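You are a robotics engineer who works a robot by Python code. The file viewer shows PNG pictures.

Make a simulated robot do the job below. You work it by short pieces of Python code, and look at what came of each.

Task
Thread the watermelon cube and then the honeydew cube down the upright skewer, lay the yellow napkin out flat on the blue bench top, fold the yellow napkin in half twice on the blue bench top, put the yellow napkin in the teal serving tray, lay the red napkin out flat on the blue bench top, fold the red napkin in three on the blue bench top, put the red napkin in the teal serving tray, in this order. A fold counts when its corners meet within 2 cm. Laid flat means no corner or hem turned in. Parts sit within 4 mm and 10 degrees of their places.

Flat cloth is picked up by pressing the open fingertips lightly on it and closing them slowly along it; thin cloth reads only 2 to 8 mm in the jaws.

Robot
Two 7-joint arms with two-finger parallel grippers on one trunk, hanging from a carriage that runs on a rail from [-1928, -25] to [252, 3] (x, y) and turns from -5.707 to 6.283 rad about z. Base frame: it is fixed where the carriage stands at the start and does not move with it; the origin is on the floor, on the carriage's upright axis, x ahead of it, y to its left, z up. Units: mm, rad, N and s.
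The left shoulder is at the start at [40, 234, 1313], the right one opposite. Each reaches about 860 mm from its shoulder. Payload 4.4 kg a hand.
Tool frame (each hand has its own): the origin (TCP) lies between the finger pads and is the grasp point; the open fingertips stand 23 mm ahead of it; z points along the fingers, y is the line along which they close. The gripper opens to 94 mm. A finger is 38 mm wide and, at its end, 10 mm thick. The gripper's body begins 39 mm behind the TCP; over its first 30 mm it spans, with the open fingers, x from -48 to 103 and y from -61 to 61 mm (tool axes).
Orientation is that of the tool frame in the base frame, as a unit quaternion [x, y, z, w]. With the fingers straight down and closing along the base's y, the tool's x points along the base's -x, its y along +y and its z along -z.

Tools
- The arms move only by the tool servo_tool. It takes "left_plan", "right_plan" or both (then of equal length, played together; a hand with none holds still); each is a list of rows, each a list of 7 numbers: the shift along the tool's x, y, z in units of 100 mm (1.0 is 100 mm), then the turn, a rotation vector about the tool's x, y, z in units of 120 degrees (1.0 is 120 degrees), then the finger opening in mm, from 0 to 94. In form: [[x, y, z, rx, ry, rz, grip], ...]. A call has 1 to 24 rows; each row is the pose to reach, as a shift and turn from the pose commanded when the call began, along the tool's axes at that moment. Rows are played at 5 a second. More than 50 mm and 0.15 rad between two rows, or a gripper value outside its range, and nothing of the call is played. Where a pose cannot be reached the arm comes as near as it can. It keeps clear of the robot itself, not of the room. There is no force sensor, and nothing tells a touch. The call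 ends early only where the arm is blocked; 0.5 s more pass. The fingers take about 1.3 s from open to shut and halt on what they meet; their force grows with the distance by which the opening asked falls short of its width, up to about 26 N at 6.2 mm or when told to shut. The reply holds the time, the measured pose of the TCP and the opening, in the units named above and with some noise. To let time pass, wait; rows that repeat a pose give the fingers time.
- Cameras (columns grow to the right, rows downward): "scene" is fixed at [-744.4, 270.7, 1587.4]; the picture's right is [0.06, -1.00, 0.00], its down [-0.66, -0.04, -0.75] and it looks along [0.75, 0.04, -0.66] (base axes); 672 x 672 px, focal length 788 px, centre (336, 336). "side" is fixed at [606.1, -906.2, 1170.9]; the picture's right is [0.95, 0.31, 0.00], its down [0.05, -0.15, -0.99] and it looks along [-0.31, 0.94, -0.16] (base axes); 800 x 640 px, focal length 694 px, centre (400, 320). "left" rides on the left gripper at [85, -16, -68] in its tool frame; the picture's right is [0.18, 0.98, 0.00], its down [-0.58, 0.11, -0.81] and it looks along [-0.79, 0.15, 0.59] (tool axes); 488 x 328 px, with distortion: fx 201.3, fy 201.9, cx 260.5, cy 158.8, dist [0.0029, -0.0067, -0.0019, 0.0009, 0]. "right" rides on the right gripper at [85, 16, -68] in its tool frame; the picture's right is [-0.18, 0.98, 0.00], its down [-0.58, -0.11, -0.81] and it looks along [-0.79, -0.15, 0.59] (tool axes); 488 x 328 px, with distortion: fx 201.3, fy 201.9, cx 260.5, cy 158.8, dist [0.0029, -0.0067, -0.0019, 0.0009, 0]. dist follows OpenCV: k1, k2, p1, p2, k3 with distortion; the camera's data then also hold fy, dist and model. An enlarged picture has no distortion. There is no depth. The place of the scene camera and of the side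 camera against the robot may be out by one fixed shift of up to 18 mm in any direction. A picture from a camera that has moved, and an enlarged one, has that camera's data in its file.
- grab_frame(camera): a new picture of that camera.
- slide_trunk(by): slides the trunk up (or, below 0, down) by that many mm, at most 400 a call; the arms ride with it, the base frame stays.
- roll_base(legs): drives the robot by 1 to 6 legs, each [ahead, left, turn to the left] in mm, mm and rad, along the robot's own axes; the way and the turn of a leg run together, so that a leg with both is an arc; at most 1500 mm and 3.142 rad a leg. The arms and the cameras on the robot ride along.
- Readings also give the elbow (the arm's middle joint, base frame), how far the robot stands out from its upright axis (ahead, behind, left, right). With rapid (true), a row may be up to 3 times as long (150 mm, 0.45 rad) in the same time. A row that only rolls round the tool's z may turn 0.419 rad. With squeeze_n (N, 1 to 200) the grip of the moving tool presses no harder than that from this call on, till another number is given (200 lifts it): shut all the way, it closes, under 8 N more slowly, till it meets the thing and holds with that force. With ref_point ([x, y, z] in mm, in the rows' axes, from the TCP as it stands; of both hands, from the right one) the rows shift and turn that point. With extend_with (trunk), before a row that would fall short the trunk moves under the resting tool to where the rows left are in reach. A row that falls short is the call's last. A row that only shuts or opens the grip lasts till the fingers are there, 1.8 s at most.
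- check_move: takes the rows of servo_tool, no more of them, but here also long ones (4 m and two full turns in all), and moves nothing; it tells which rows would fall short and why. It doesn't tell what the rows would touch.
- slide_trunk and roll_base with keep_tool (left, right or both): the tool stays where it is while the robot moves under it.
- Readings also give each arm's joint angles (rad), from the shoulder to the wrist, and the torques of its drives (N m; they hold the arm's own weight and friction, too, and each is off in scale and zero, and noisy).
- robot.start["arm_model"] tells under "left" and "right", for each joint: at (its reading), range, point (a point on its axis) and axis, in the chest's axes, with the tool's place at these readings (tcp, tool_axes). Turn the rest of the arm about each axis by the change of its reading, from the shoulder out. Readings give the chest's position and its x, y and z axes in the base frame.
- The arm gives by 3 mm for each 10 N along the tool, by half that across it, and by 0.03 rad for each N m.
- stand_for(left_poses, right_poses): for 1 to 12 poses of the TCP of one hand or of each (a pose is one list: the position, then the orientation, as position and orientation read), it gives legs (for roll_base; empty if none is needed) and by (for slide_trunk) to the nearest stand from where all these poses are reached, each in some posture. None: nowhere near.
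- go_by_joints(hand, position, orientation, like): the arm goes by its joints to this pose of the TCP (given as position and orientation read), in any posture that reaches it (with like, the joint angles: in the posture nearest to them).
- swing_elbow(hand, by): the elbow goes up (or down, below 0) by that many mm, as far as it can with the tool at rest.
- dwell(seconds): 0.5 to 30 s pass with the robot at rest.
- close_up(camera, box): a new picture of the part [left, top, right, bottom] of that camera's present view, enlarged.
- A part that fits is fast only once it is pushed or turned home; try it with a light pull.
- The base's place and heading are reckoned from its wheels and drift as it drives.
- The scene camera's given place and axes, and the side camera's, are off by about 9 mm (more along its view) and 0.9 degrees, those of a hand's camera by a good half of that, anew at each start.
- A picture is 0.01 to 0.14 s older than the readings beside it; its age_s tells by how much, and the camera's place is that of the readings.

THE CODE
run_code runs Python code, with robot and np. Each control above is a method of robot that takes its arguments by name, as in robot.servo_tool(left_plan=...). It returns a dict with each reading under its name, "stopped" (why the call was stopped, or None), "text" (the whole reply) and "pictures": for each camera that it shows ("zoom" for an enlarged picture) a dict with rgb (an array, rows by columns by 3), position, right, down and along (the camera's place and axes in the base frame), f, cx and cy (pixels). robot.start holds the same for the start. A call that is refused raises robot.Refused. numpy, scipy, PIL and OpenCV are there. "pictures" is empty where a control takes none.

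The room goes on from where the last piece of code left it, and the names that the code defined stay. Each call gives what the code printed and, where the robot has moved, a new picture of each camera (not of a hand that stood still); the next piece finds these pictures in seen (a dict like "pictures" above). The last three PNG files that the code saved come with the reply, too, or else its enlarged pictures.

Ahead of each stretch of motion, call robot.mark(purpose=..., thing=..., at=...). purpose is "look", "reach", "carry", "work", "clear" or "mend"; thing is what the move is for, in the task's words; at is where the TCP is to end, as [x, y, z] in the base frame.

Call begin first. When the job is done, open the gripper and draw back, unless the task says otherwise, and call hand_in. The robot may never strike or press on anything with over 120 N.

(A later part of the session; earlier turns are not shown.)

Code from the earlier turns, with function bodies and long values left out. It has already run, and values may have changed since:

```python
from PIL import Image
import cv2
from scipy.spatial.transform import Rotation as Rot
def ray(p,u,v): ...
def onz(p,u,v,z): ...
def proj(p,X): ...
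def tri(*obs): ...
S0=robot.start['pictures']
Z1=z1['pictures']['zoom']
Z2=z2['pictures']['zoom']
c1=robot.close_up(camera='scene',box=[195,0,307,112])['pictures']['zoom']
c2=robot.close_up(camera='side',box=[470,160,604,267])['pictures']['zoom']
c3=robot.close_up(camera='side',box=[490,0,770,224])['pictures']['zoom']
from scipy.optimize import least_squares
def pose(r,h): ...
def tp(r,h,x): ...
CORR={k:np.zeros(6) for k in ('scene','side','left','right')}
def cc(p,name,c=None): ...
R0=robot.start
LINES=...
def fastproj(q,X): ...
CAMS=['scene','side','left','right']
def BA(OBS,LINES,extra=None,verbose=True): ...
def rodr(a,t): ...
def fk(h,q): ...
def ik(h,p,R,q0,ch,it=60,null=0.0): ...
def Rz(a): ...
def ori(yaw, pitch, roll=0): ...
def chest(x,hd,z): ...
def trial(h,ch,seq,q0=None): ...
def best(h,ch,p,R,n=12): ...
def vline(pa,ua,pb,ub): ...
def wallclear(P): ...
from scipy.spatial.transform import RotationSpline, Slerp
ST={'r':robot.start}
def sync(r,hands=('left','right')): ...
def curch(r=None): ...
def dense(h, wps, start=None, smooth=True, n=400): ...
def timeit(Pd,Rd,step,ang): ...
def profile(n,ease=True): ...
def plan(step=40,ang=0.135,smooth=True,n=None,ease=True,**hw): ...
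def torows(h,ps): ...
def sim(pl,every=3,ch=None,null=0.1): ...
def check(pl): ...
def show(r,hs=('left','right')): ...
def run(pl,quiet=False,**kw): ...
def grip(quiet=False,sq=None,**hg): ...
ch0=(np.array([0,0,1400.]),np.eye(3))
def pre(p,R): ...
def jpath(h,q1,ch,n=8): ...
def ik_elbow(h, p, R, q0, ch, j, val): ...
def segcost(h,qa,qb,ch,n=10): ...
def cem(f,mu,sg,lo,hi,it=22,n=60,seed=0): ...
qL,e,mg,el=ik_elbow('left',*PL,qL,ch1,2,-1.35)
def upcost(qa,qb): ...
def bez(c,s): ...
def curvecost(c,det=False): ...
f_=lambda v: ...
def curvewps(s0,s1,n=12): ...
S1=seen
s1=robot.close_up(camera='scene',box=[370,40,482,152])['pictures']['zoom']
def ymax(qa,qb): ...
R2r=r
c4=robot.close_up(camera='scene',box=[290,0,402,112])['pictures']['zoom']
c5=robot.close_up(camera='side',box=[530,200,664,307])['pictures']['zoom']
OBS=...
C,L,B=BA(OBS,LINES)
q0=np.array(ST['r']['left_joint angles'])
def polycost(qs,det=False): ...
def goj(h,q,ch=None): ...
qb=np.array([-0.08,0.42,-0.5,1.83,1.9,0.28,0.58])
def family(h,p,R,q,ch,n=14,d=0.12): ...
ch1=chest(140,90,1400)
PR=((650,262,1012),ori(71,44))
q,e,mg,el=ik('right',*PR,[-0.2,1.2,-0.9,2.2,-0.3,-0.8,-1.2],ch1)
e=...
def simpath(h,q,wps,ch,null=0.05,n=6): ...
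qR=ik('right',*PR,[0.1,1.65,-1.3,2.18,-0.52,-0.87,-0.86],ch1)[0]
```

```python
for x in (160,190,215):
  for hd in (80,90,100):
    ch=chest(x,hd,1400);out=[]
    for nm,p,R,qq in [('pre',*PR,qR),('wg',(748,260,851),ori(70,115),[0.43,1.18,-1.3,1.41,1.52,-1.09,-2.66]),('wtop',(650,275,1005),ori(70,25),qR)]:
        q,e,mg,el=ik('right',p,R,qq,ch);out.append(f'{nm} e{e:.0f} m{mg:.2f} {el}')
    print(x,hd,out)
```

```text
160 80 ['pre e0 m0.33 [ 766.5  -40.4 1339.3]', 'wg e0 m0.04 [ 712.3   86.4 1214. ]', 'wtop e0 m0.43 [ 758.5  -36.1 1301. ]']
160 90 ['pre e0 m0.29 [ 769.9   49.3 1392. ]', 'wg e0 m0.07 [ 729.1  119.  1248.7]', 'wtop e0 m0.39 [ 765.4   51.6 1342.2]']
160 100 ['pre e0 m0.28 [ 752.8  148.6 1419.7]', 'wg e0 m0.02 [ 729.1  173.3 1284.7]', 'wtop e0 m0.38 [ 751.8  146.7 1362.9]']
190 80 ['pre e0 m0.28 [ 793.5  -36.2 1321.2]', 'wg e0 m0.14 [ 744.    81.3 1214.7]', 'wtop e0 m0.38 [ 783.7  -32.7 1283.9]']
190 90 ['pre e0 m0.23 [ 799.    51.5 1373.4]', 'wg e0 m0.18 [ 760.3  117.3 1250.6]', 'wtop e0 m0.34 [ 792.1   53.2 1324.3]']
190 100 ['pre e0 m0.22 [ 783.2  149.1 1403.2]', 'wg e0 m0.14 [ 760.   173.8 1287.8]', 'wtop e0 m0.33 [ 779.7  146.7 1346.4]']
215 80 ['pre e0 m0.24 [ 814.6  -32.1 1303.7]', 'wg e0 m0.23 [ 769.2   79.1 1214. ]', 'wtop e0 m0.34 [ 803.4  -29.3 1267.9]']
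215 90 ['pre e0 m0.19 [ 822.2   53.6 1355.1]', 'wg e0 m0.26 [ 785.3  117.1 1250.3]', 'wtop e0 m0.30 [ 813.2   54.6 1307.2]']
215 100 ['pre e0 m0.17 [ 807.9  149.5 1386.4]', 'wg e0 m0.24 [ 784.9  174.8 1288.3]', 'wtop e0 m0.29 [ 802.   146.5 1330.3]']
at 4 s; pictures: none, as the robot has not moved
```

```python
for a_,b_ in [((288,157),(283,131)),((314,154),(310,127)),((58,184),(73,160))]:
    print(tri((S0['right'],*a_),(S1['right'],*b_)), onz(S1['right'],*b_,925))
S1z=cc(s1,'scene')
print(onz(S1z,190,162,925),onz(S1z,200,65,925),onz(S1z,108,235,925),onz(S1z,108,165,925))
w=robot.close_up(camera='right',box=[0,100,300,300])['pictures']['zoom']
```

```text
(array([ 931.1, -378.2,  972.7]), array([3.6, 3.6])) [ 981.5 -383.5  925. ]
(array([ 929. , -312.9,  973.6]), array([1.1, 1.1])) [ 979.6 -304.5  925. ]
(array([  941.3, -1057.1,   971.8]), array([0.6, 0.6])) [  991.  -1143.5   925. ]
[868.8 211.4 925. ] [955.8 206.6 925. ] [806.6 239.9 925. ] [865.  239.8 925. ]
at 4 s; pictures: 043_zoom.png
```

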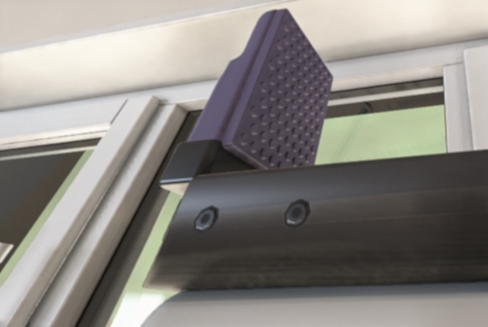

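```python
ch1=chest(190,90,1400)
PR=((648,258,1015),ori(71,46))
qR,e,mg,el=ik('right',*PR,qR,ch1);print(np.array2string(qR,precision=2),e,mg,el);jpath('right',qR,ch0,n=6)
robot.mark(purpose='reach',thing='skewer',at=[258,-458,1015])
try: r=goj('right',qR)
except robot.Refused as e: print(e)
```

```text
[ 0.1   1.59 -1.28  2.3  -0.41 -0.99 -1.01] 3.1349698185442523e-09 0.21245659805755412 [ 799.4   51.  1379.5]
  tcp [ 625.  -384.2 1275.9] cam [ 524.9 -384.  1355.8] wrist [ 624.7 -383.8 1437.9] elb [ 314.8 -488.1 1435.7]
  tcp [ 593.5 -340.1 1158.6] cam [ 491.2 -339.  1235.7] wrist [ 578.5 -401.1 1308. ] elb [ 280.4 -521.3 1367.8]
  tcp [ 544.1 -313.8 1088.4] cam [ 452.4 -300.7 1176.9] wrist [ 503.7 -415.2 1208.1] elb [ 228.4 -549.9 1321.9]
  tcp [ 490.1 -318.1 1048.7] cam [ 424.8 -297.4 1156.8] wrist [ 412.7 -425.3 1142.3] elb [ 169.  -573.5 1302.3]
  tcp [ 429.2 -352.1 1023.3] cam [ 398.3 -336.1 1146.6] wrist [ 317.3 -430.3 1110.6] elb [ 113.3 -591.4 1308.9]
  tcp [ 352.6 -403.9 1008.8] cam [ 350.9 -400.8 1136.8] wrist [ 227.8 -429.2 1109. ] elb [  71.5 -603.5 1337.3]
  tcp [ 258. -458. 1015.] cam [ 273.5 -463.3 1142. ] wrist [ 151.6 -421.4 1131.6] elb [  51.  -609.4 1379.5]
right [ 257.9 -458.  1017. ] dev [0. 0. 0.] 0.0 grip 94.2 q [ 0.22  1.59 -1.4   2.3  -0.41 -1.   -1.01] elb [48.7, -609.0, 1380.0]
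t 8.4 chest [0.7, 1.0, 1401.9] stopped None
at 8 s; pictures: scene, right, side
```

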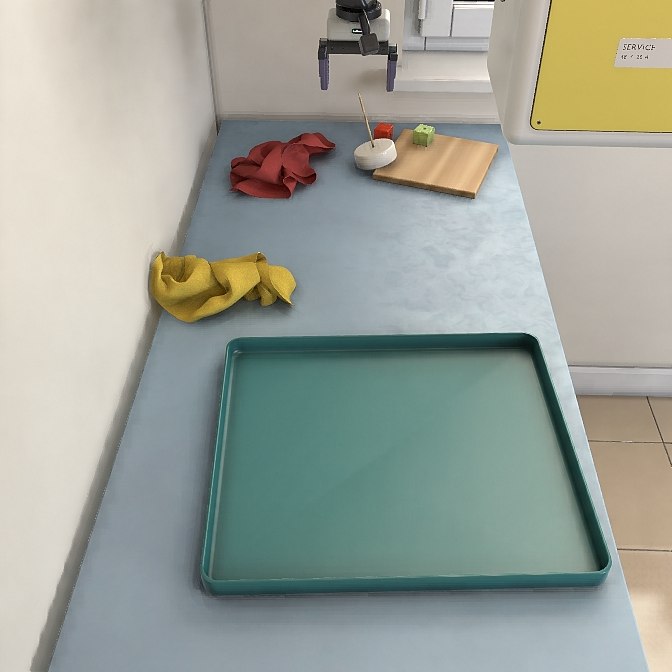

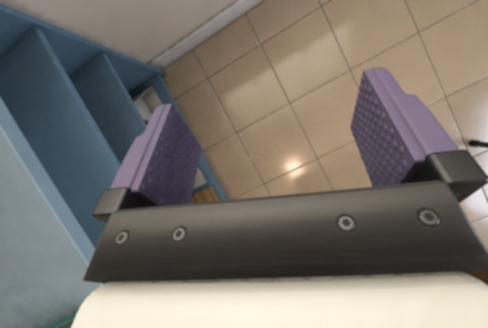

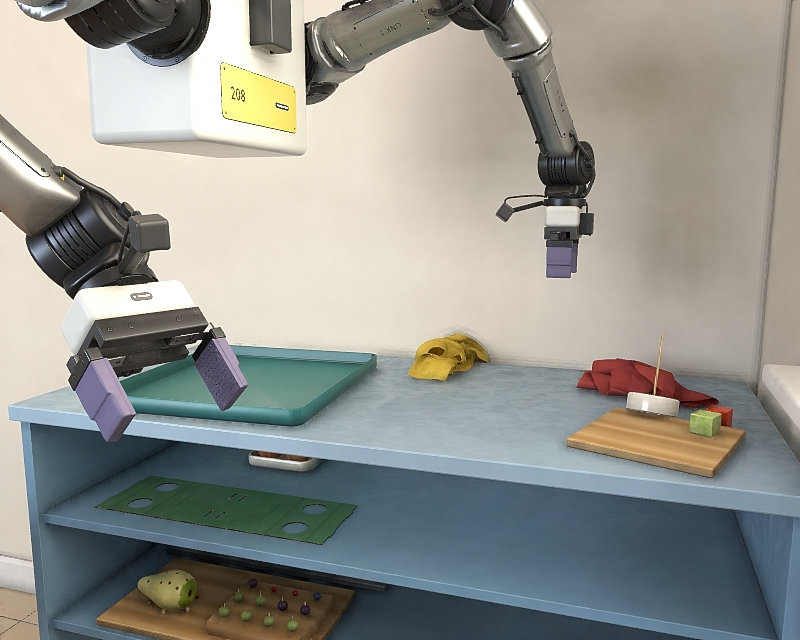

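```python
robot.mark(purpose='reach',thing='yellow napkin',at=[440,30,990])
done=False
for qa in ([0.75,-0.30,0.55,1.40,1.9,1.85,1.4],[0.9,-0.30,0.75,1.35,2.0,1.8,1.6],[1.0,-0.33,1.0,1.35,1.85,1.7,1.6],[1.25,-0.34,1.5,1.45,1.7,1.45,1.7]):
    qa=np.array(qa);ym=ymax(q0,qa);c=segcost('left',q0,qa,ch0);print(qa,round(ym),np.round(c),fk('left',qa)[0]+ch0[0],round(ymax(qa,qb)),np.round(segcost('left',qa,qb,ch0)))
    if ym<560:
        try: r=goj('left',qa);done=True;break
        except robot.Refused as e: print(e)
```

```text
[ 0.8 -0.3  0.6  1.4  1.9  1.9  1.4] 538 [615. 134.  13.] [ 550.7  352.7 1106.7] 465 [704.  86.   0.]
left [ 552.1  354.1 1108.8] dev [0. 0. 0.] 0.0 grip 93.9 q [ 0.76 -0.31  0.57  1.4   1.88  1.84  1.39] elb [308.6, 137.4, 1154.5]
t 12.3 chest [-0.0, -0.4, 1400.4] stopped None
at 12 s; pictures: scene, left, side
```

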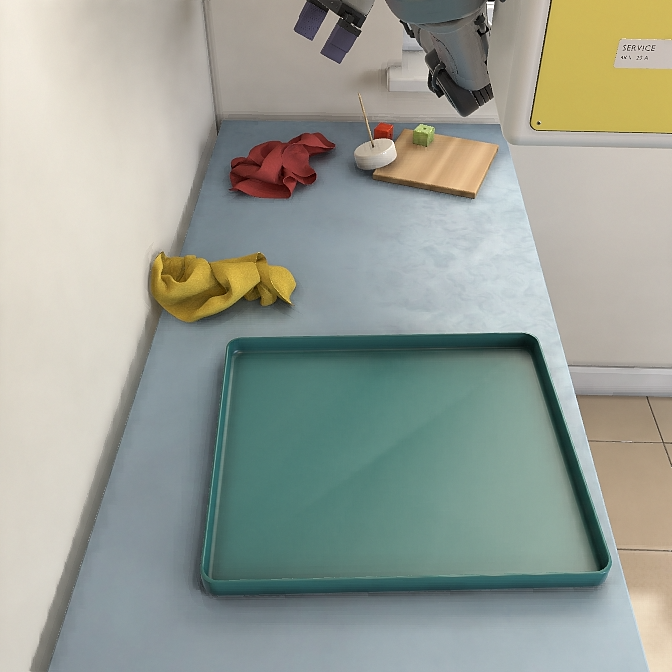

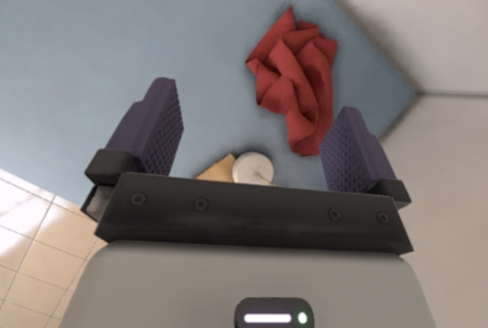

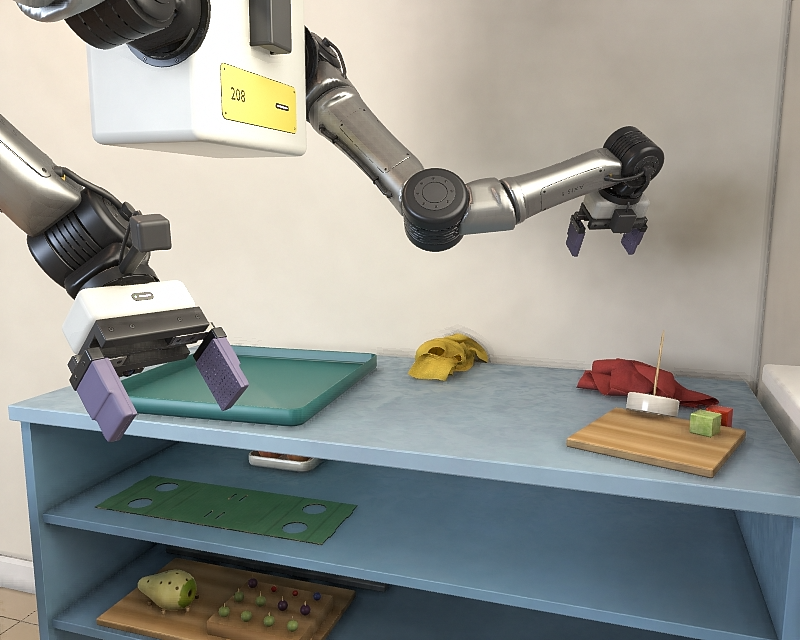

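```python
l3=robot.close_up(camera='left',box=[200,0,400,165])['pictures']['zoom']
r=goj('left',qb); r=goj('left',qL)
print(r['stands out'])
```

```text
left [ 476.6  166.4 1010.3] dev [0. 0. 0.] 0.0 grip 93.9 q [-0.08  0.42 -0.51  1.83  1.89  0.28  0.59] elb [41.7, 373.1, 1050.0]
t 15.1 chest [0.2, -0.2, 1400.8] stopped None
left [440.3  29.6 990.8] dev [0. 0. 0.] 0.0 grip 93.9 q [ 0.85  0.35 -1.35  1.68  0.9  -1.59 -0.32] elb [314.6, 330.4, 1167.5]
t 18.2 chest [-0.0, -0.4, 1400.9] stopped None
[502.0, 94.0, 401.0, 680.0]
at 18 s; pictures: scene, left, side, 048_zoom.png
```

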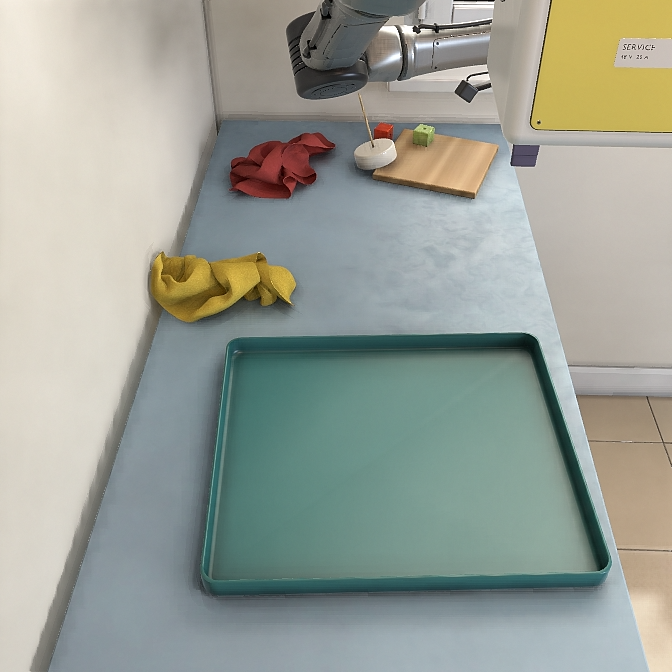

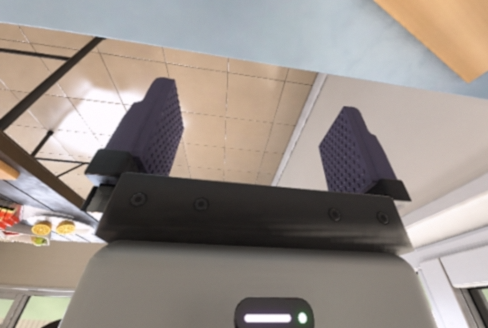

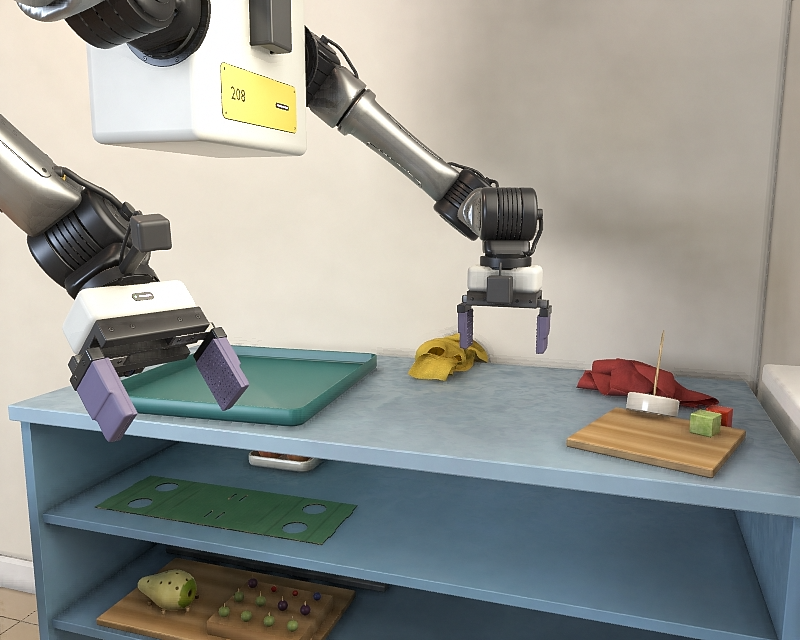

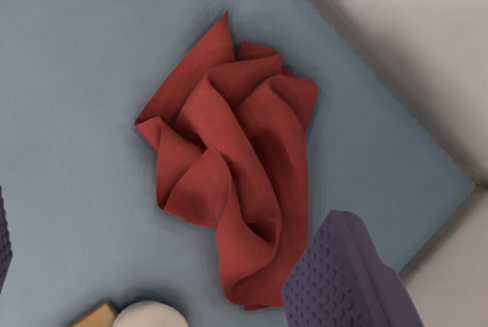

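```python
R3r=ST['r']
c6=robot.close_up(camera='side',box=[440,260,574,367])['pictures']['zoom']
robot.mark(purpose='reach',thing='skewer',at=[648,258,1015])
r=robot.roll_base(legs=[[149.2,-149.2,1.567]]);sync(r);print(r['text'])
```

```text
time_s: 22.6
left_position: [162.1, 442.3, 990.4]
left_orientation: [0.005, 1.0, 0.0, 0.001]
left_grip_width: 93.9
left_joint angles: [0.848, 0.346, -1.349, 1.686, 0.897, -1.587, -0.314]
left_joint torques: [15.31, -1.68, 9.19, 6.14, -0.02, 0.1, 0.14]
left_elbow: [-142.1, 322.7, 1166.3]
right_position: [647.5, 255.8, 1016.7]
right_orientation: [0.758, 0.533, 0.307, -0.216]
right_grip_width: 94.2
right_joint angles: [0.218, 1.59, -1.395, 2.304, -0.403, -0.997, -1.012]
right_joint torques: [3.67, 16.37, 3.87, 3.82, -0.42, -0.38, -0.06]
right_elbow: [797.0, 46.9, 1381.5]
trunk travel left (down, up): [-538.0, 232.0]
robot x, y, heading: [186.6, 3.1, 1.557]
stands out: [502.0, 94.0, 401.0, 680.0]
chest position: [188.1, 2.4, 1400.6]
chest axes: [[0.0103, 0.9999, 0.0002], [-0.9999, 0.0103, -0.0001], [-0.0001, -0.0002, 1.0]]
cut short: leg 1
at 23 s; pictures: scene, right, left, side, 052_zoom.png
```

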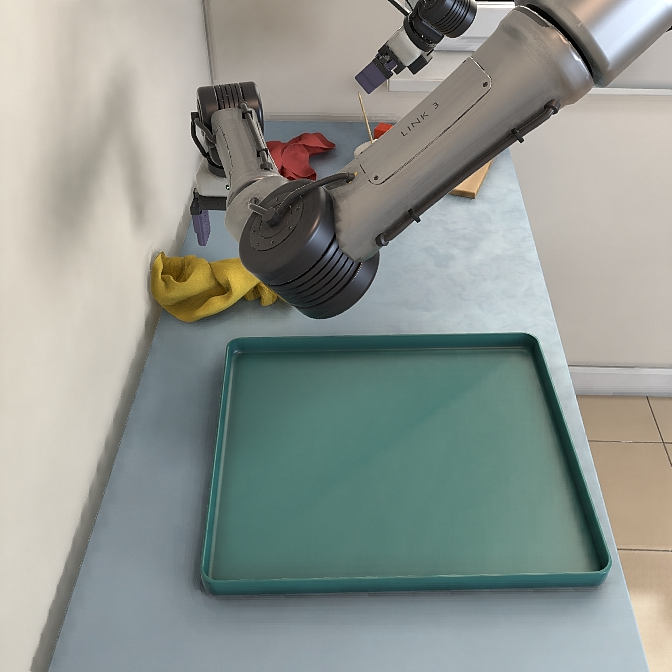

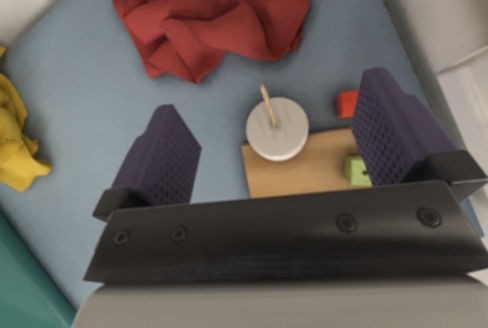

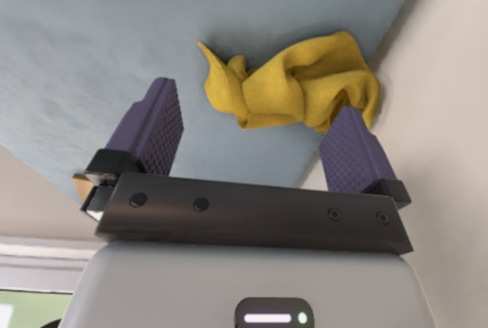

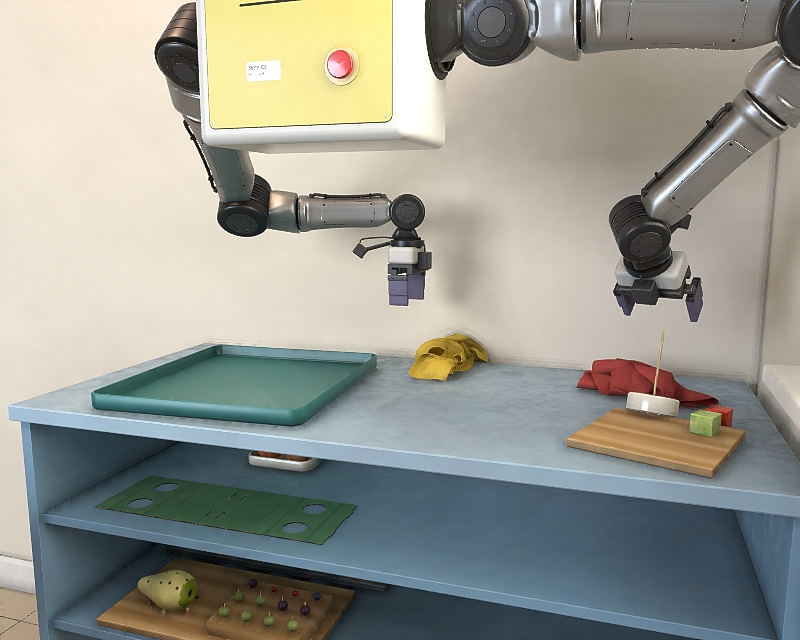

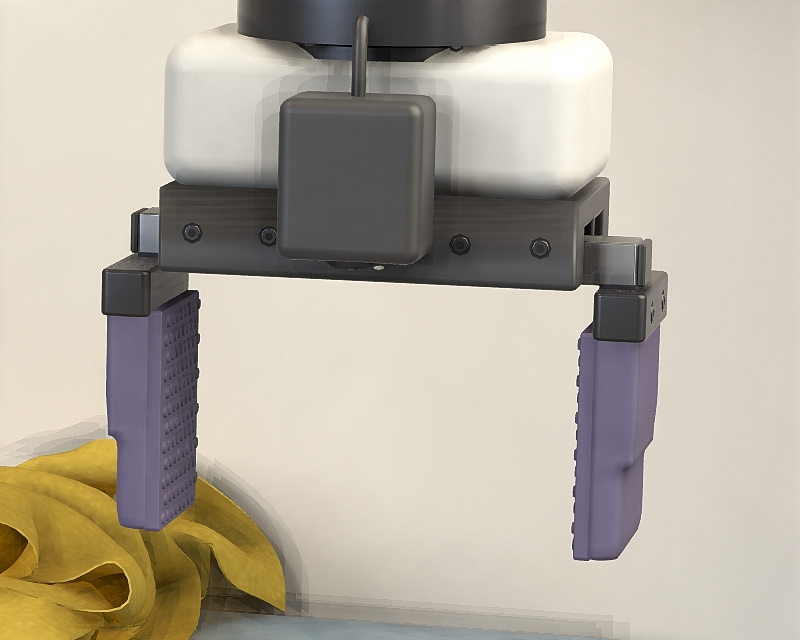

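```python
R4r=ST['r'];S4=seen
def zoom(cam,box): return robot.close_up(camera=cam,box=[int(b_) for b_ in box])['pictures']['zoom']
ra=zoom('right',[225,70,405,200])
c7=zoom('side',[595,240,729,347])
c8=zoom('scene',[335,20,447,132])
```

```text
at 23 s; pictures: 055_zoom.png, 056_zoom.png, 057_zoom.png
```

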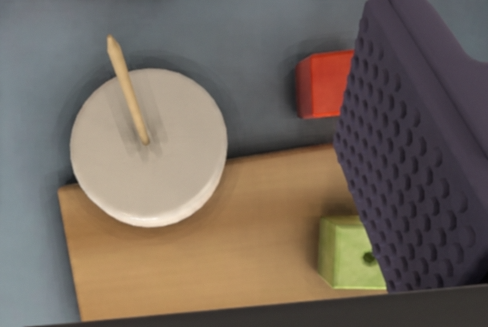

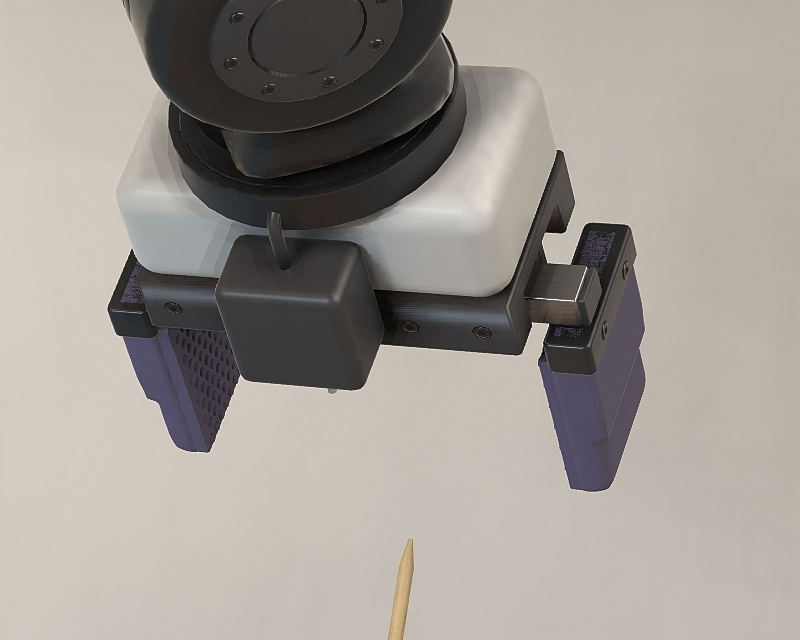

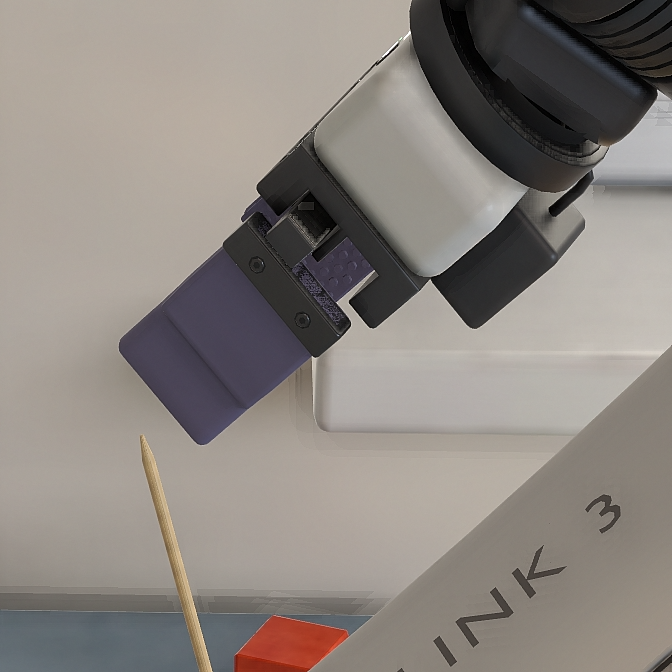

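```python
c9=zoom('side',[340,220,474,327])
la=zoom('left',[180,15,390,155])
c10=zoom('scene',[160,160,272,272])
```

```text
at 23 s; pictures: 058_zoom.png, 059_zoom.png, 060_zoom.png
```

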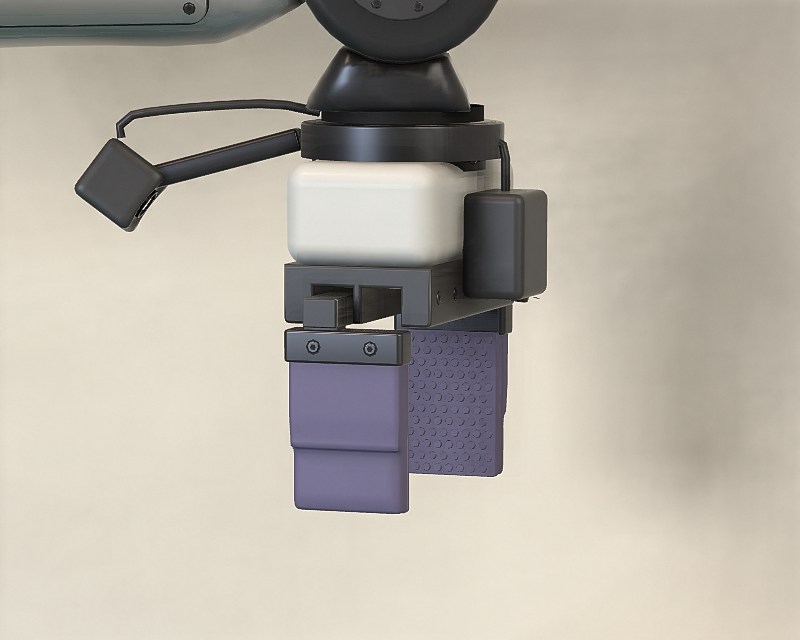

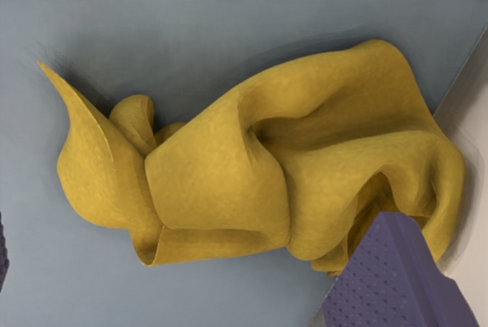

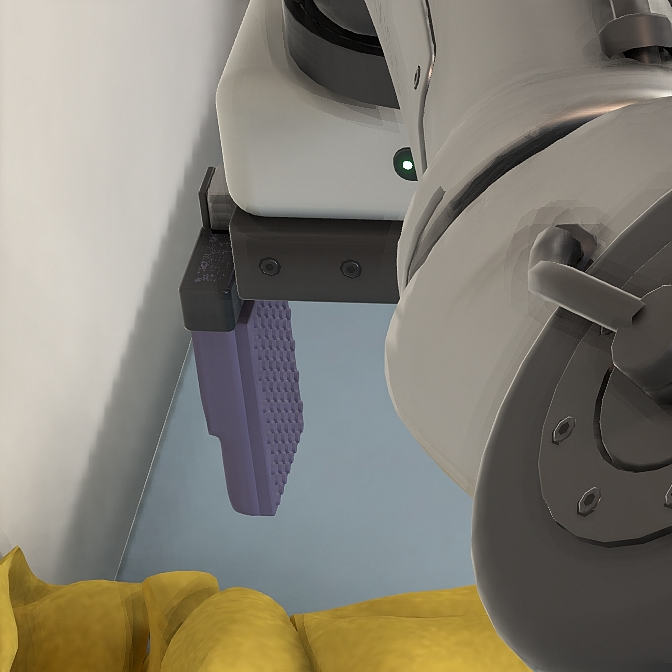

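```python
# observations: (cam, pic, u, v, target, sigma, epoch); target: name | ('tool',reading,hand,key or xyz)
O2=[]
for c,p,u,v,l,s in OBS: O2.append((c,p,u,v,l,s,0))
def T(r,h,k): return ('tool',r,h,k)
def addT(cam,pic,r,h,ep,s,**kv):
    for k,(u,v) in kv.items(): O2.append((cam,pic,u,v,T(r,h,k),s,ep))
addT('scene',c1,R0,'left',0,2,P_p1=(149,291),P_p2=(221,293),P_m1=(468,298))
addT('scene',c4,R2r,'left',0,2,P_p1=(255,291),P_p2=(324,292),P_m1=(563,297))
addT('scene',c10,R4r,'left',1,2,P_p1=(270,267),P_p2=(351,269))
addT('left',S4['left'],R4r,'left',1,.8,P_m1=(138,199),P_m2=(201,204),P_p2=(335,214),P_p1=(383,217))
addT('right',S4['right'],R4r,'right',1,.8,P_m1=(122,237),P_m2=(179,233),P_p2=(346,222),P_p1=(429,217))
addT('side',c6,R3r,'left',0,2,M_m1=(193,232),M_m2=(268,236),M_p2=(460,244),M_p1=(540,248))
addT('side',c7,R4r,'right',1,2,M_m1=(174,308),M_p2=(410,327),M_p1=(482,332))
addT('side',c2,R0,'left',0,2,C_p=(369,411),C_m=(435,411));addT('side',c3,R0,'right',0,3,C_p=(469,303),C_m=(570,300))
addT('side',c5,R2r,'left',0,2,C_p=(135,264),C_m=(210,266));addT('side',c9,R4r,'left',1,2,C_p=(313,347),C_m=(370,349))
addT('scene',c8,R4r,'right',1,2,C_p=(257,265),C_m=(303,320))
O2+=[('side',c9,295,510,tp(R4r,'left',(19,-57,23)),3,1),('side',c9,409,513,tp(R4r,'left',(-19,-57,23)),3,1),('scene',c10,253,516,tp(R4r,'left',(18.5,52,22.5)),4,1),
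 ('side',c7,193,452,tp(R4r,'right',(-18.5,-52,22.5)),4,1),('side',c7,590,491,tp(R4r,'right',(-18.5,52,22.5)),4,1),
 ('right',ra,110,36,'tip',2,1),('right',ra,146,142,'foot',2,1),('right',ra,59,189,'b1',2.5,1),('right',ra,369,259,'gh',1.5,1),('right',ra,313,118,'r1',2,1),('right',ra,311,55,'r4',2,1),
 ('right',ra,333,288,'g1',2,1),('right',ra,334,218,'g4',2,1),('left',la,38,62,'yc1',2,1),('scene',c8,142,435,'tip',2,1),('side',c7,410,538,'tip',2,1)]
LN2=[l+(0,) for l in LINES]+[('left',la,488,22,'y1',1),('left',la,432,115,'y1',1),('right',S4['right'],384,0,'x1',1)]
def toolpt(k,g):
    X,ya,yb,Z,a_,Yc,Zc=g
    if k[0]=='C': return np.array([a_ if k[2]=='p' else -a_,-Yc,Zc])
    return np.array([X if k[0]=='P' else -X,(1 if k[2]=='p' else -1)*(ya if k[3]=='1' else yb),Z])
G0=np.array([25,40,22,-48,9.7,61,-32.]);EP={0:np.zeros(3)};NOW=1
def BA2(O2,LN2,verbose=True):
    names=sorted({o[4] for o in O2 if isinstance(o[4],str)})
    L0=[L[n] if n in L else tri(*[(cc(o[1],o[0]),o[2],o[3]) for o in O2 if isinstance(o[4],str) and o[4]==n])[0] for n in names]
    eps=sorted(EP);ne=3*len(eps)
    x0=np.concatenate([np.concatenate([CORR[c] for c in CAMS]),B,G0,np.concatenate([EP[e] for e in eps]),np.ravel(L0)])
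    def res(x,det=False):
        C={c:x[6*i:6*i+6] for i,c in enumerate(CAMS)}; zb,psi,bx0,bx1,by0,by1=x[24:30];g=x[30:37]
        E={e:x[37+3*i:40+3*i] for i,e in enumerate(eps)};E[NOW]=np.zeros(3)
        ER={e:Rz(np.degrees(E[e][2]/1000)) for e in E}
        Lm={n:x[37+ne+3*i:40+ne+3*i] for i,n in enumerate(names)}
        mv=lambda X,e:ER[e]@X+[E[e][0],E[e][1],0]
        r=[];cache={}
        def gq(p,c,e):
            if id(p) not in cache:
                q=cc(p,c,C[c])
                if c in('left','right'):
                    q['position']=mv(q['position'],e)
                    for k in('right','down','along'): q[k]=ER[e]@q[k]
                cache[id(p)]=q
            return cache[id(p)]
        for c,p,u,v,l,s,e in O2:
            X=Lm[l] if isinstance(l,str) else mv(tp(l[1],l[2],toolpt(l[3],g)),e) if isinstance(l,tuple) else mv(l,e)
            d=fastproj(gq(p,c,e),X)-(u,v); r+=list(d/s)
            if det and np.abs(d/s).max()>2: print('  obs',c,u,v,l if isinstance(l,str) else '',d)
        ca,sa=np.cos(psi/1000),np.sin(psi/1000)
        for c,p,u,v,l,e in LN2:
            q=gq(p,c,e); o,d=ray(q,u,v)
            if l[0]=='x': P=np.array([ca,sa,0])*{'x0':bx0,'x1':bx1}[l]+[0,0,zb]; t=np.array([-sa,ca,0])
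            else: P=np.array([-sa,ca,0])*{'y0':by0,'y1':by1}[l]+[0,0,zb]; t=np.array([ca,sa,0])
            n=np.cross(t,P-o); n/=np.linalg.norm(n); d=(n@d)*q['f']; s=1.0 if q['f']<1000 and c in('scene','side') else 2.0
            r.append(d/s)
            if det and abs(d/s)>2: print('  line',c,u,v,l,round(d,1))
        for c in CAMS: r+=list(C[c]/(np.array([10,10,12,10,10,10.]) if c in('scene','side') else np.array([3,3,3,7,7,7.])))
        r+=list((g-G0)/np.array([3,3,3,3,2,1,3]))
        for e in eps: r+=list(E[e]/np.array([10,10,15]))
        if det: return C,Lm,x[24:30],g,E
        return np.array(r)
    s=least_squares(res,x0,loss='soft_l1',f_scale=2,max_nfev=25)
    C,Lm,B_,g,E=res(s.x,True)
    if verbose:
        print('cost',round(s.cost,1),'bench',B_,'g',g,'epochs',E)
        for c in CAMS: print(c,C[c])
        for n in names: print(n,Lm[n],end='; ')
    return C,Lm,B_,g,E
C,L,B,g_,E=BA2(O2,LN2);CORR.update(C);EP[0]=E[0]
```

```text
obs left 320 55 b1 [-3.9  6.8]
  obs left 222 25 b1 [0.4 6.5]
  obs left 275 58 b1 [-4.2  6.3]
  obs side 409 513  [-8.5  2.4]
  obs right 334 218 g4 [1.3 4. ]
  line scene 52 671 y1 -2.7
cost 55.9 bench [ 818.8   15.8 -415.2  835.9  -18.7  577.6] g [ 27.2  39.2  21.5 -48.8  10.   62.4 -32.6] epochs {0: array([ 0.2, -1.6,  2. ]), 1: array([0., 0., 0.])}
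scene [ 5.3 -2.6  6.9  6.7  3.8  6.5]
side [  4.9   9.8  -5.5  -0.6 -12.2  -3.7]
left [ 0.7  3.3 -5.9  3.1 -6.   2.4]
right [-3.1  3.9 10.4  4.9 -4.5  7.1]
b1 [587.9 265.2 831.9]; b2 [776.5 203.1 832.8]; foot [646.3 265.6 858.3]; g1 [695.6 159.  862.4]; g2 [724.2 144.3 862.4]; g3 [738.3 172.9 862.8]; g4 [710.1 188.4 862.6]; gh [716.7 165.1 863.9]; r1 [723.8 237.7 852.1]; r2 [753.7 226.7 851.7]; r3 [763.6 252.  851.8]; r4 [734.6 265.1 851.6]; tip [656.6 295.9 962.9]; yc1 [186.  376.7 832.4];
at 23 s; pictures: none, as the robot has not moved
```

```python
def draw(p,name,polys,fn=None,scale=1,pts=()):
    q=cc(p,name);im=np.ascontiguousarray(p['rgb']).copy()
    if scale!=1: im=cv2.resize(im,None,fx=scale,fy=scale,interpolation=cv2.INTER_CUBIC)
    for P in polys:
        uv=np.array([fastproj(q,X) for X in P]); cv2.polylines(im,[np.int32(((uv+.5)*scale-.5)*16)],False,(0,0,255),1,cv2.LINE_AA,4)
    for X in pts:
        uv=(fastproj(q,X)+.5)*scale-.5; cv2.drawMarker(im,tuple(np.int32(np.round(uv))),(255,0,255),cv2.MARKER_CROSS,11,1)
    if fn: Image.fromarray(im).save(fn)
    return im
def circ(c,n,r):
    a=np.cross(n,[1,0,0.01]);a/=np.linalg.norm(a);b_=np.cross(n,a);t=np.linspace(0,2*np.pi,60)
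    return c+r*(np.outer(np.cos(t),a)+np.outer(np.sin(t),b_))
foot=L['foot'];ax=(L['tip']-foot);print(np.linalg.norm(ax));ax/=np.linalg.norm(ax);print(np.degrees(np.arccos(ax[2])),np.degrees(np.arctan2(ax[1],ax[0])))
P=[circ(foot,ax,40),circ(foot-26*ax,ax,40),[foot,L['tip']]]
draw(Z1,'scene',P,'a.png');draw(Z2,'side',P,'b.png');draw(ra,'right',P,'c.png',2);
```

```text
109.30059187146836
16.988957502872786 71.12192485427438
at 23 s; pictures: a.png, b.png, c.png
```

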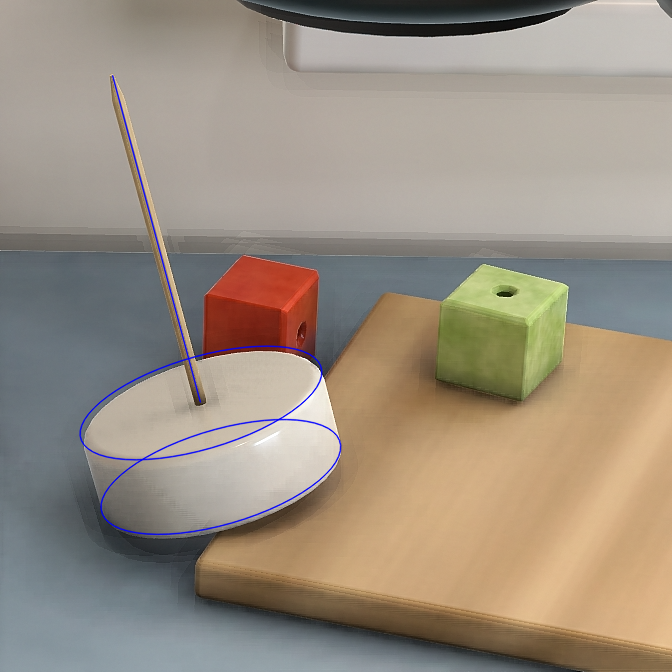

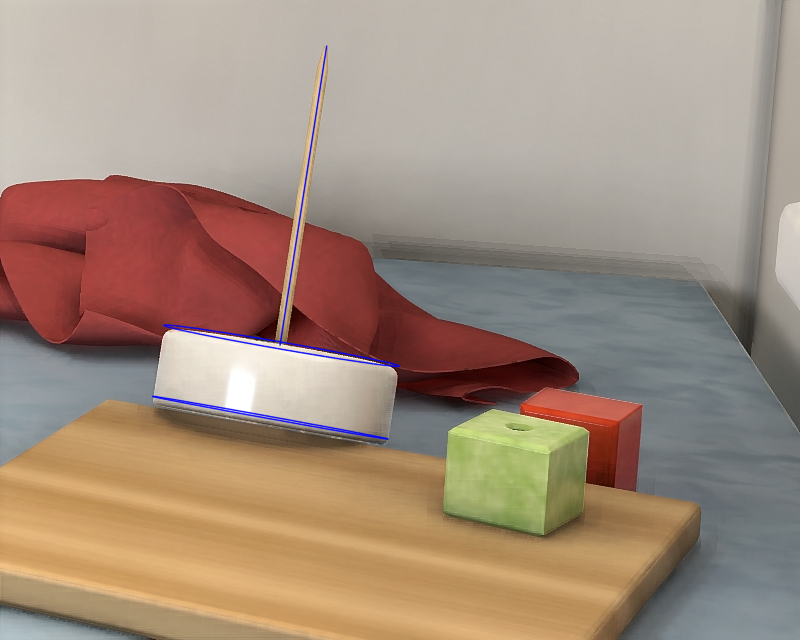

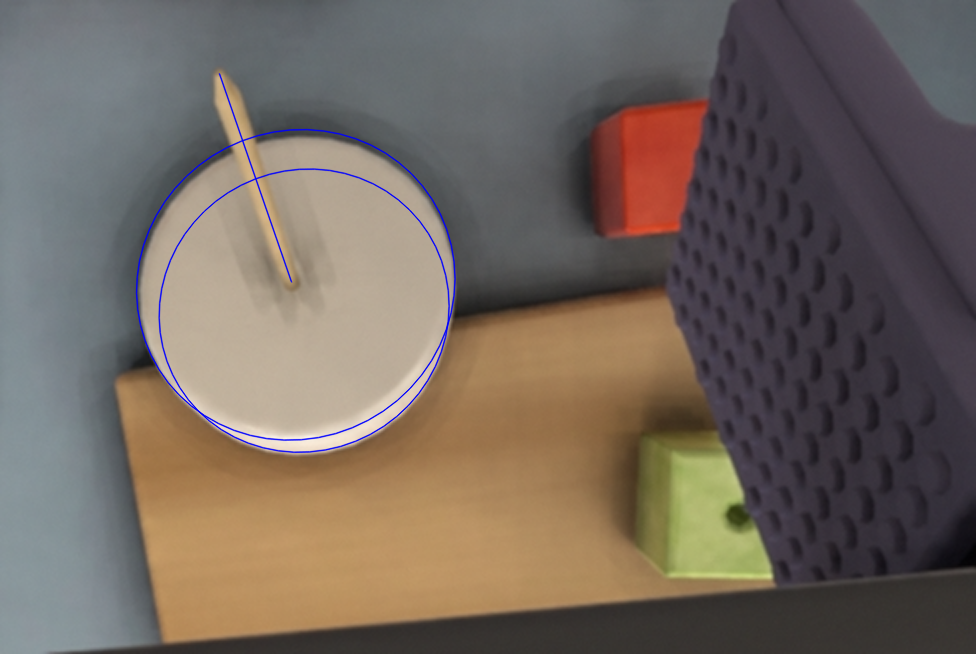

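```python
ZB=819.0
yw=71.3;f_=np.array([np.cos(np.radians(yw)),np.sin(np.radians(yw)),0]);U=np.array([0,0,1.])
pc0=foot-28*ax
def puckpose(c,tilt):
    t=np.radians(tilt);up=U*np.cos(t)+f_*np.sin(t);fw=f_*np.cos(t)-U*np.sin(t)
    return c+35*up-10*fw,ori(yw,35+tilt)
g=puckpose(pc0,17);print(g[0])
robot.mark(purpose='reach',thing='skewer stand',at=list(g[0]))
r=run(plan(step=30,right=[(g[0]+[0,0,70],g[1]),g]))
zoom('right',[150,0,420,200]);zoom('side',[600,330,734,437]);
```

```text
[643.9 258.5 867.9]
right [642.7 258.3 866.4] dev [-1.2 -0.2 -1.5] 0.004 grip 94.2 q [ 0.16  1.26 -1.4   1.88 -0.44 -0.85 -1.01] elb [770.5, 63.0, 1263.8]
t 24.3 chest [188.1, 2.2, 1400.6] stopped None
at 24 s; pictures: scene, right, side, 062_zoom.png, 063_zoom.png
```

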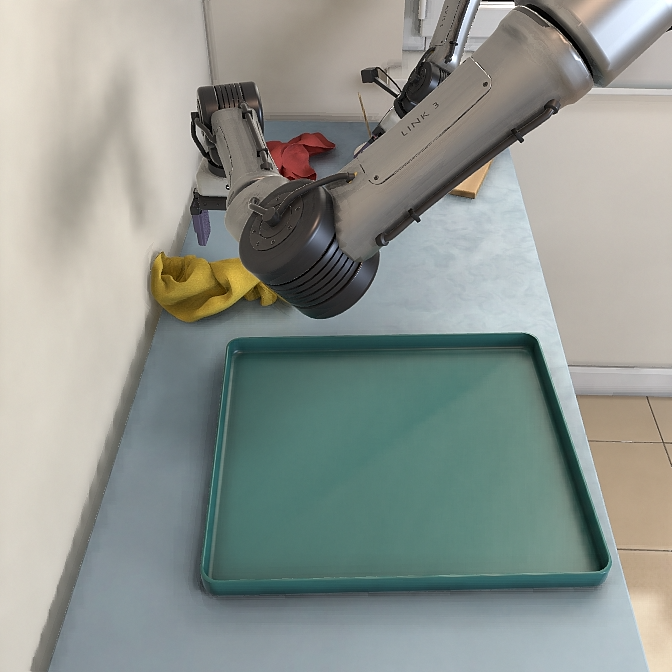

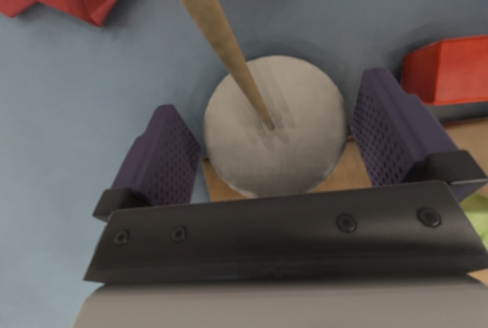

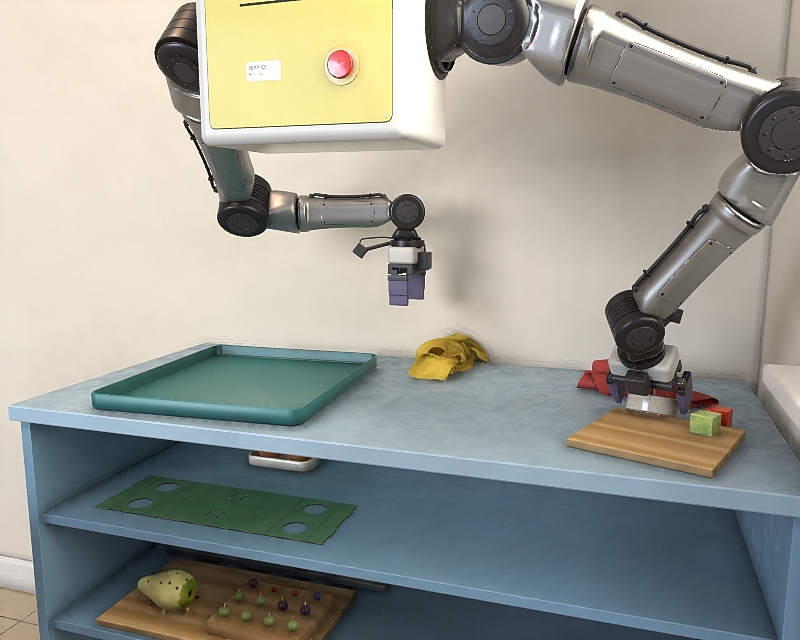

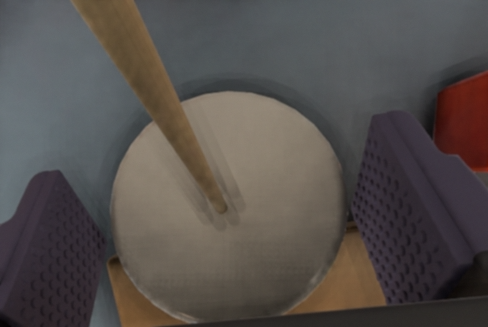

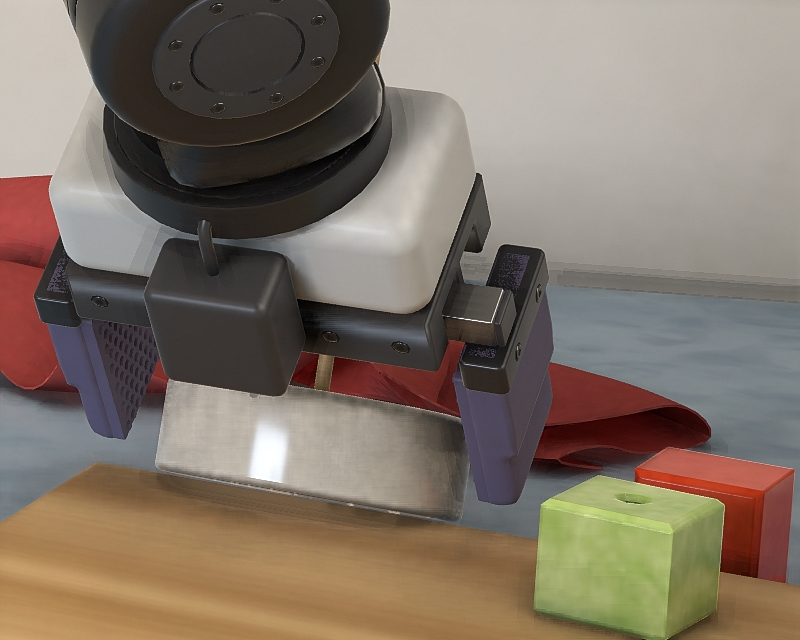

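```python
S5=seen;R5r=ST['r']
O2+=[('right',S5['right'],273,127,'foot',1,1),('right',S5['right'],436,104,'r1',1,1),('right',S5['right'],441,39,'r4',1,1),('right',S5['right'],203,161,'b1',1.5,1)]
robot.mark(purpose='carry',thing='skewer stand',at=list(puckpose(np.r_[(pc0+33.5*f_)[:2],ZB],0)[0]))
r=grip(right=0)
if 72<r['right_grip_width']<84:
    c=lambda s,z:np.r_[(pc0+s*f_)[:2],z]
    r=run(plan(step=9,ang=0.06,right=[puckpose(c(3,837.5),15),puckpose(c(22,838),8),puckpose(c(33.5,833),3),puckpose(c(33.5,820),0)]))
    zoom('side',[600,330,734,437]);zoom('right',[150,0,420,200])
```

```text
right [643.  258.4 866.6] dev [-0.9 -0.1 -1.3] 0.006 grip 78.1 q [ 0.16  1.26 -1.4   1.88 -0.44 -0.85 -1.01] elb [770.5, 63.0, 1263.8]
t 25.7 chest [188.1, 2.2, 1400.6] stopped None
right [654.5 282.  864.8] dev [3.3 1.8 9.8] 0.014 grip 77.6 q [ 0.09  1.18 -1.35  1.75 -0.81 -1.   -0.78] elb [756.8, 59.7, 1230.7]
t 27.7 chest [190.2, 1.9, 1402.3] stopped None
at 28 s; pictures: scene, right, side, 067_zoom.png, 068_zoom.png
```

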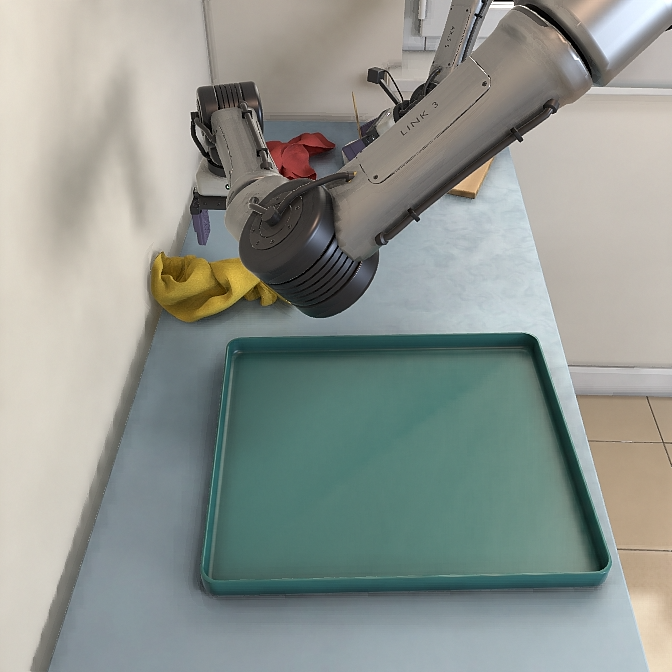

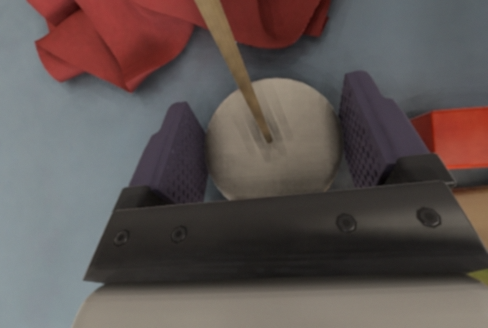

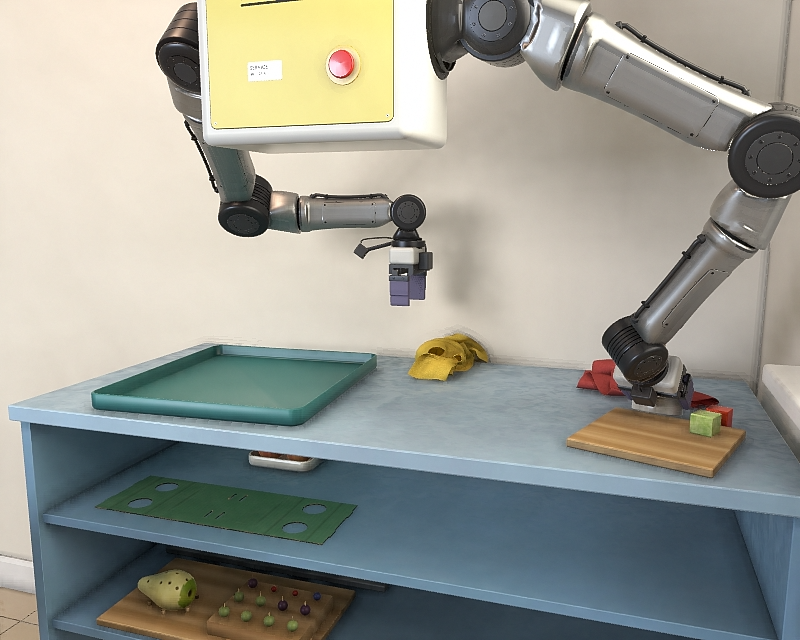

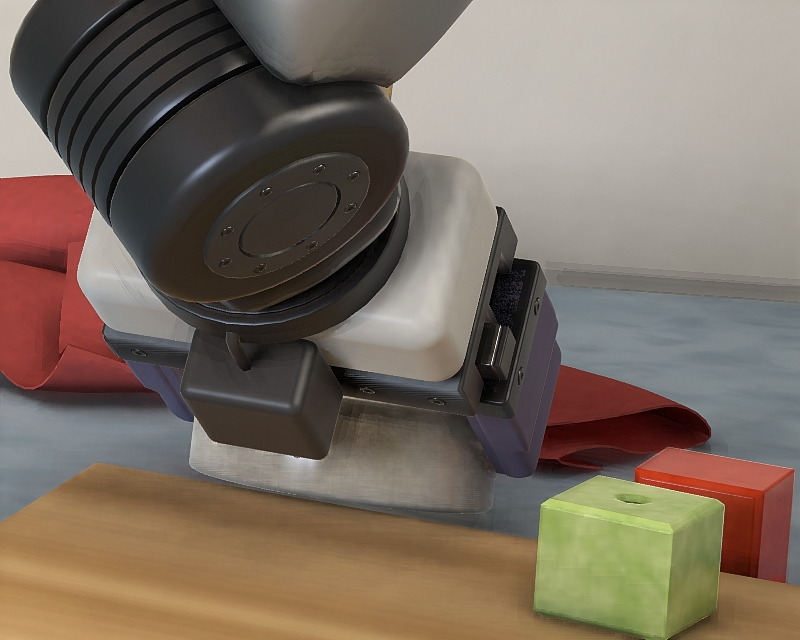

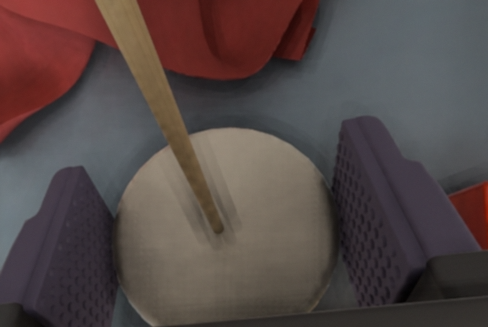

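```python
S6=seen;R6r=ST['r'];print(R6r['right_joint torques'],R5r['right_joint torques'])
sa=zoom('scene',[310,70,422,182]);sb=zoom('side',[600,330,734,437]);rb=zoom('right',[150,0,420,200])
cN=np.r_[(pc0+33.5*f_)[:2],ZB];P=[circ(cN,U,40),circ(cN+28*U,U,40),[cN+28*U,cN+138*U],[L['b1'],L['b2']]]
draw(sa,'scene',P,'a.png');draw(sb,'side',P,'b.png');draw(rb,'right',P,'c.png',2);
```

```text
[-2.45, 7.86, -2.15, -0.95, 2.28, 1.95, -0.06] [4.94, 16.11, 3.82, 3.66, -0.3, -0.36, -0.1]
at 28 s; pictures: a.png, b.png, c.png
```

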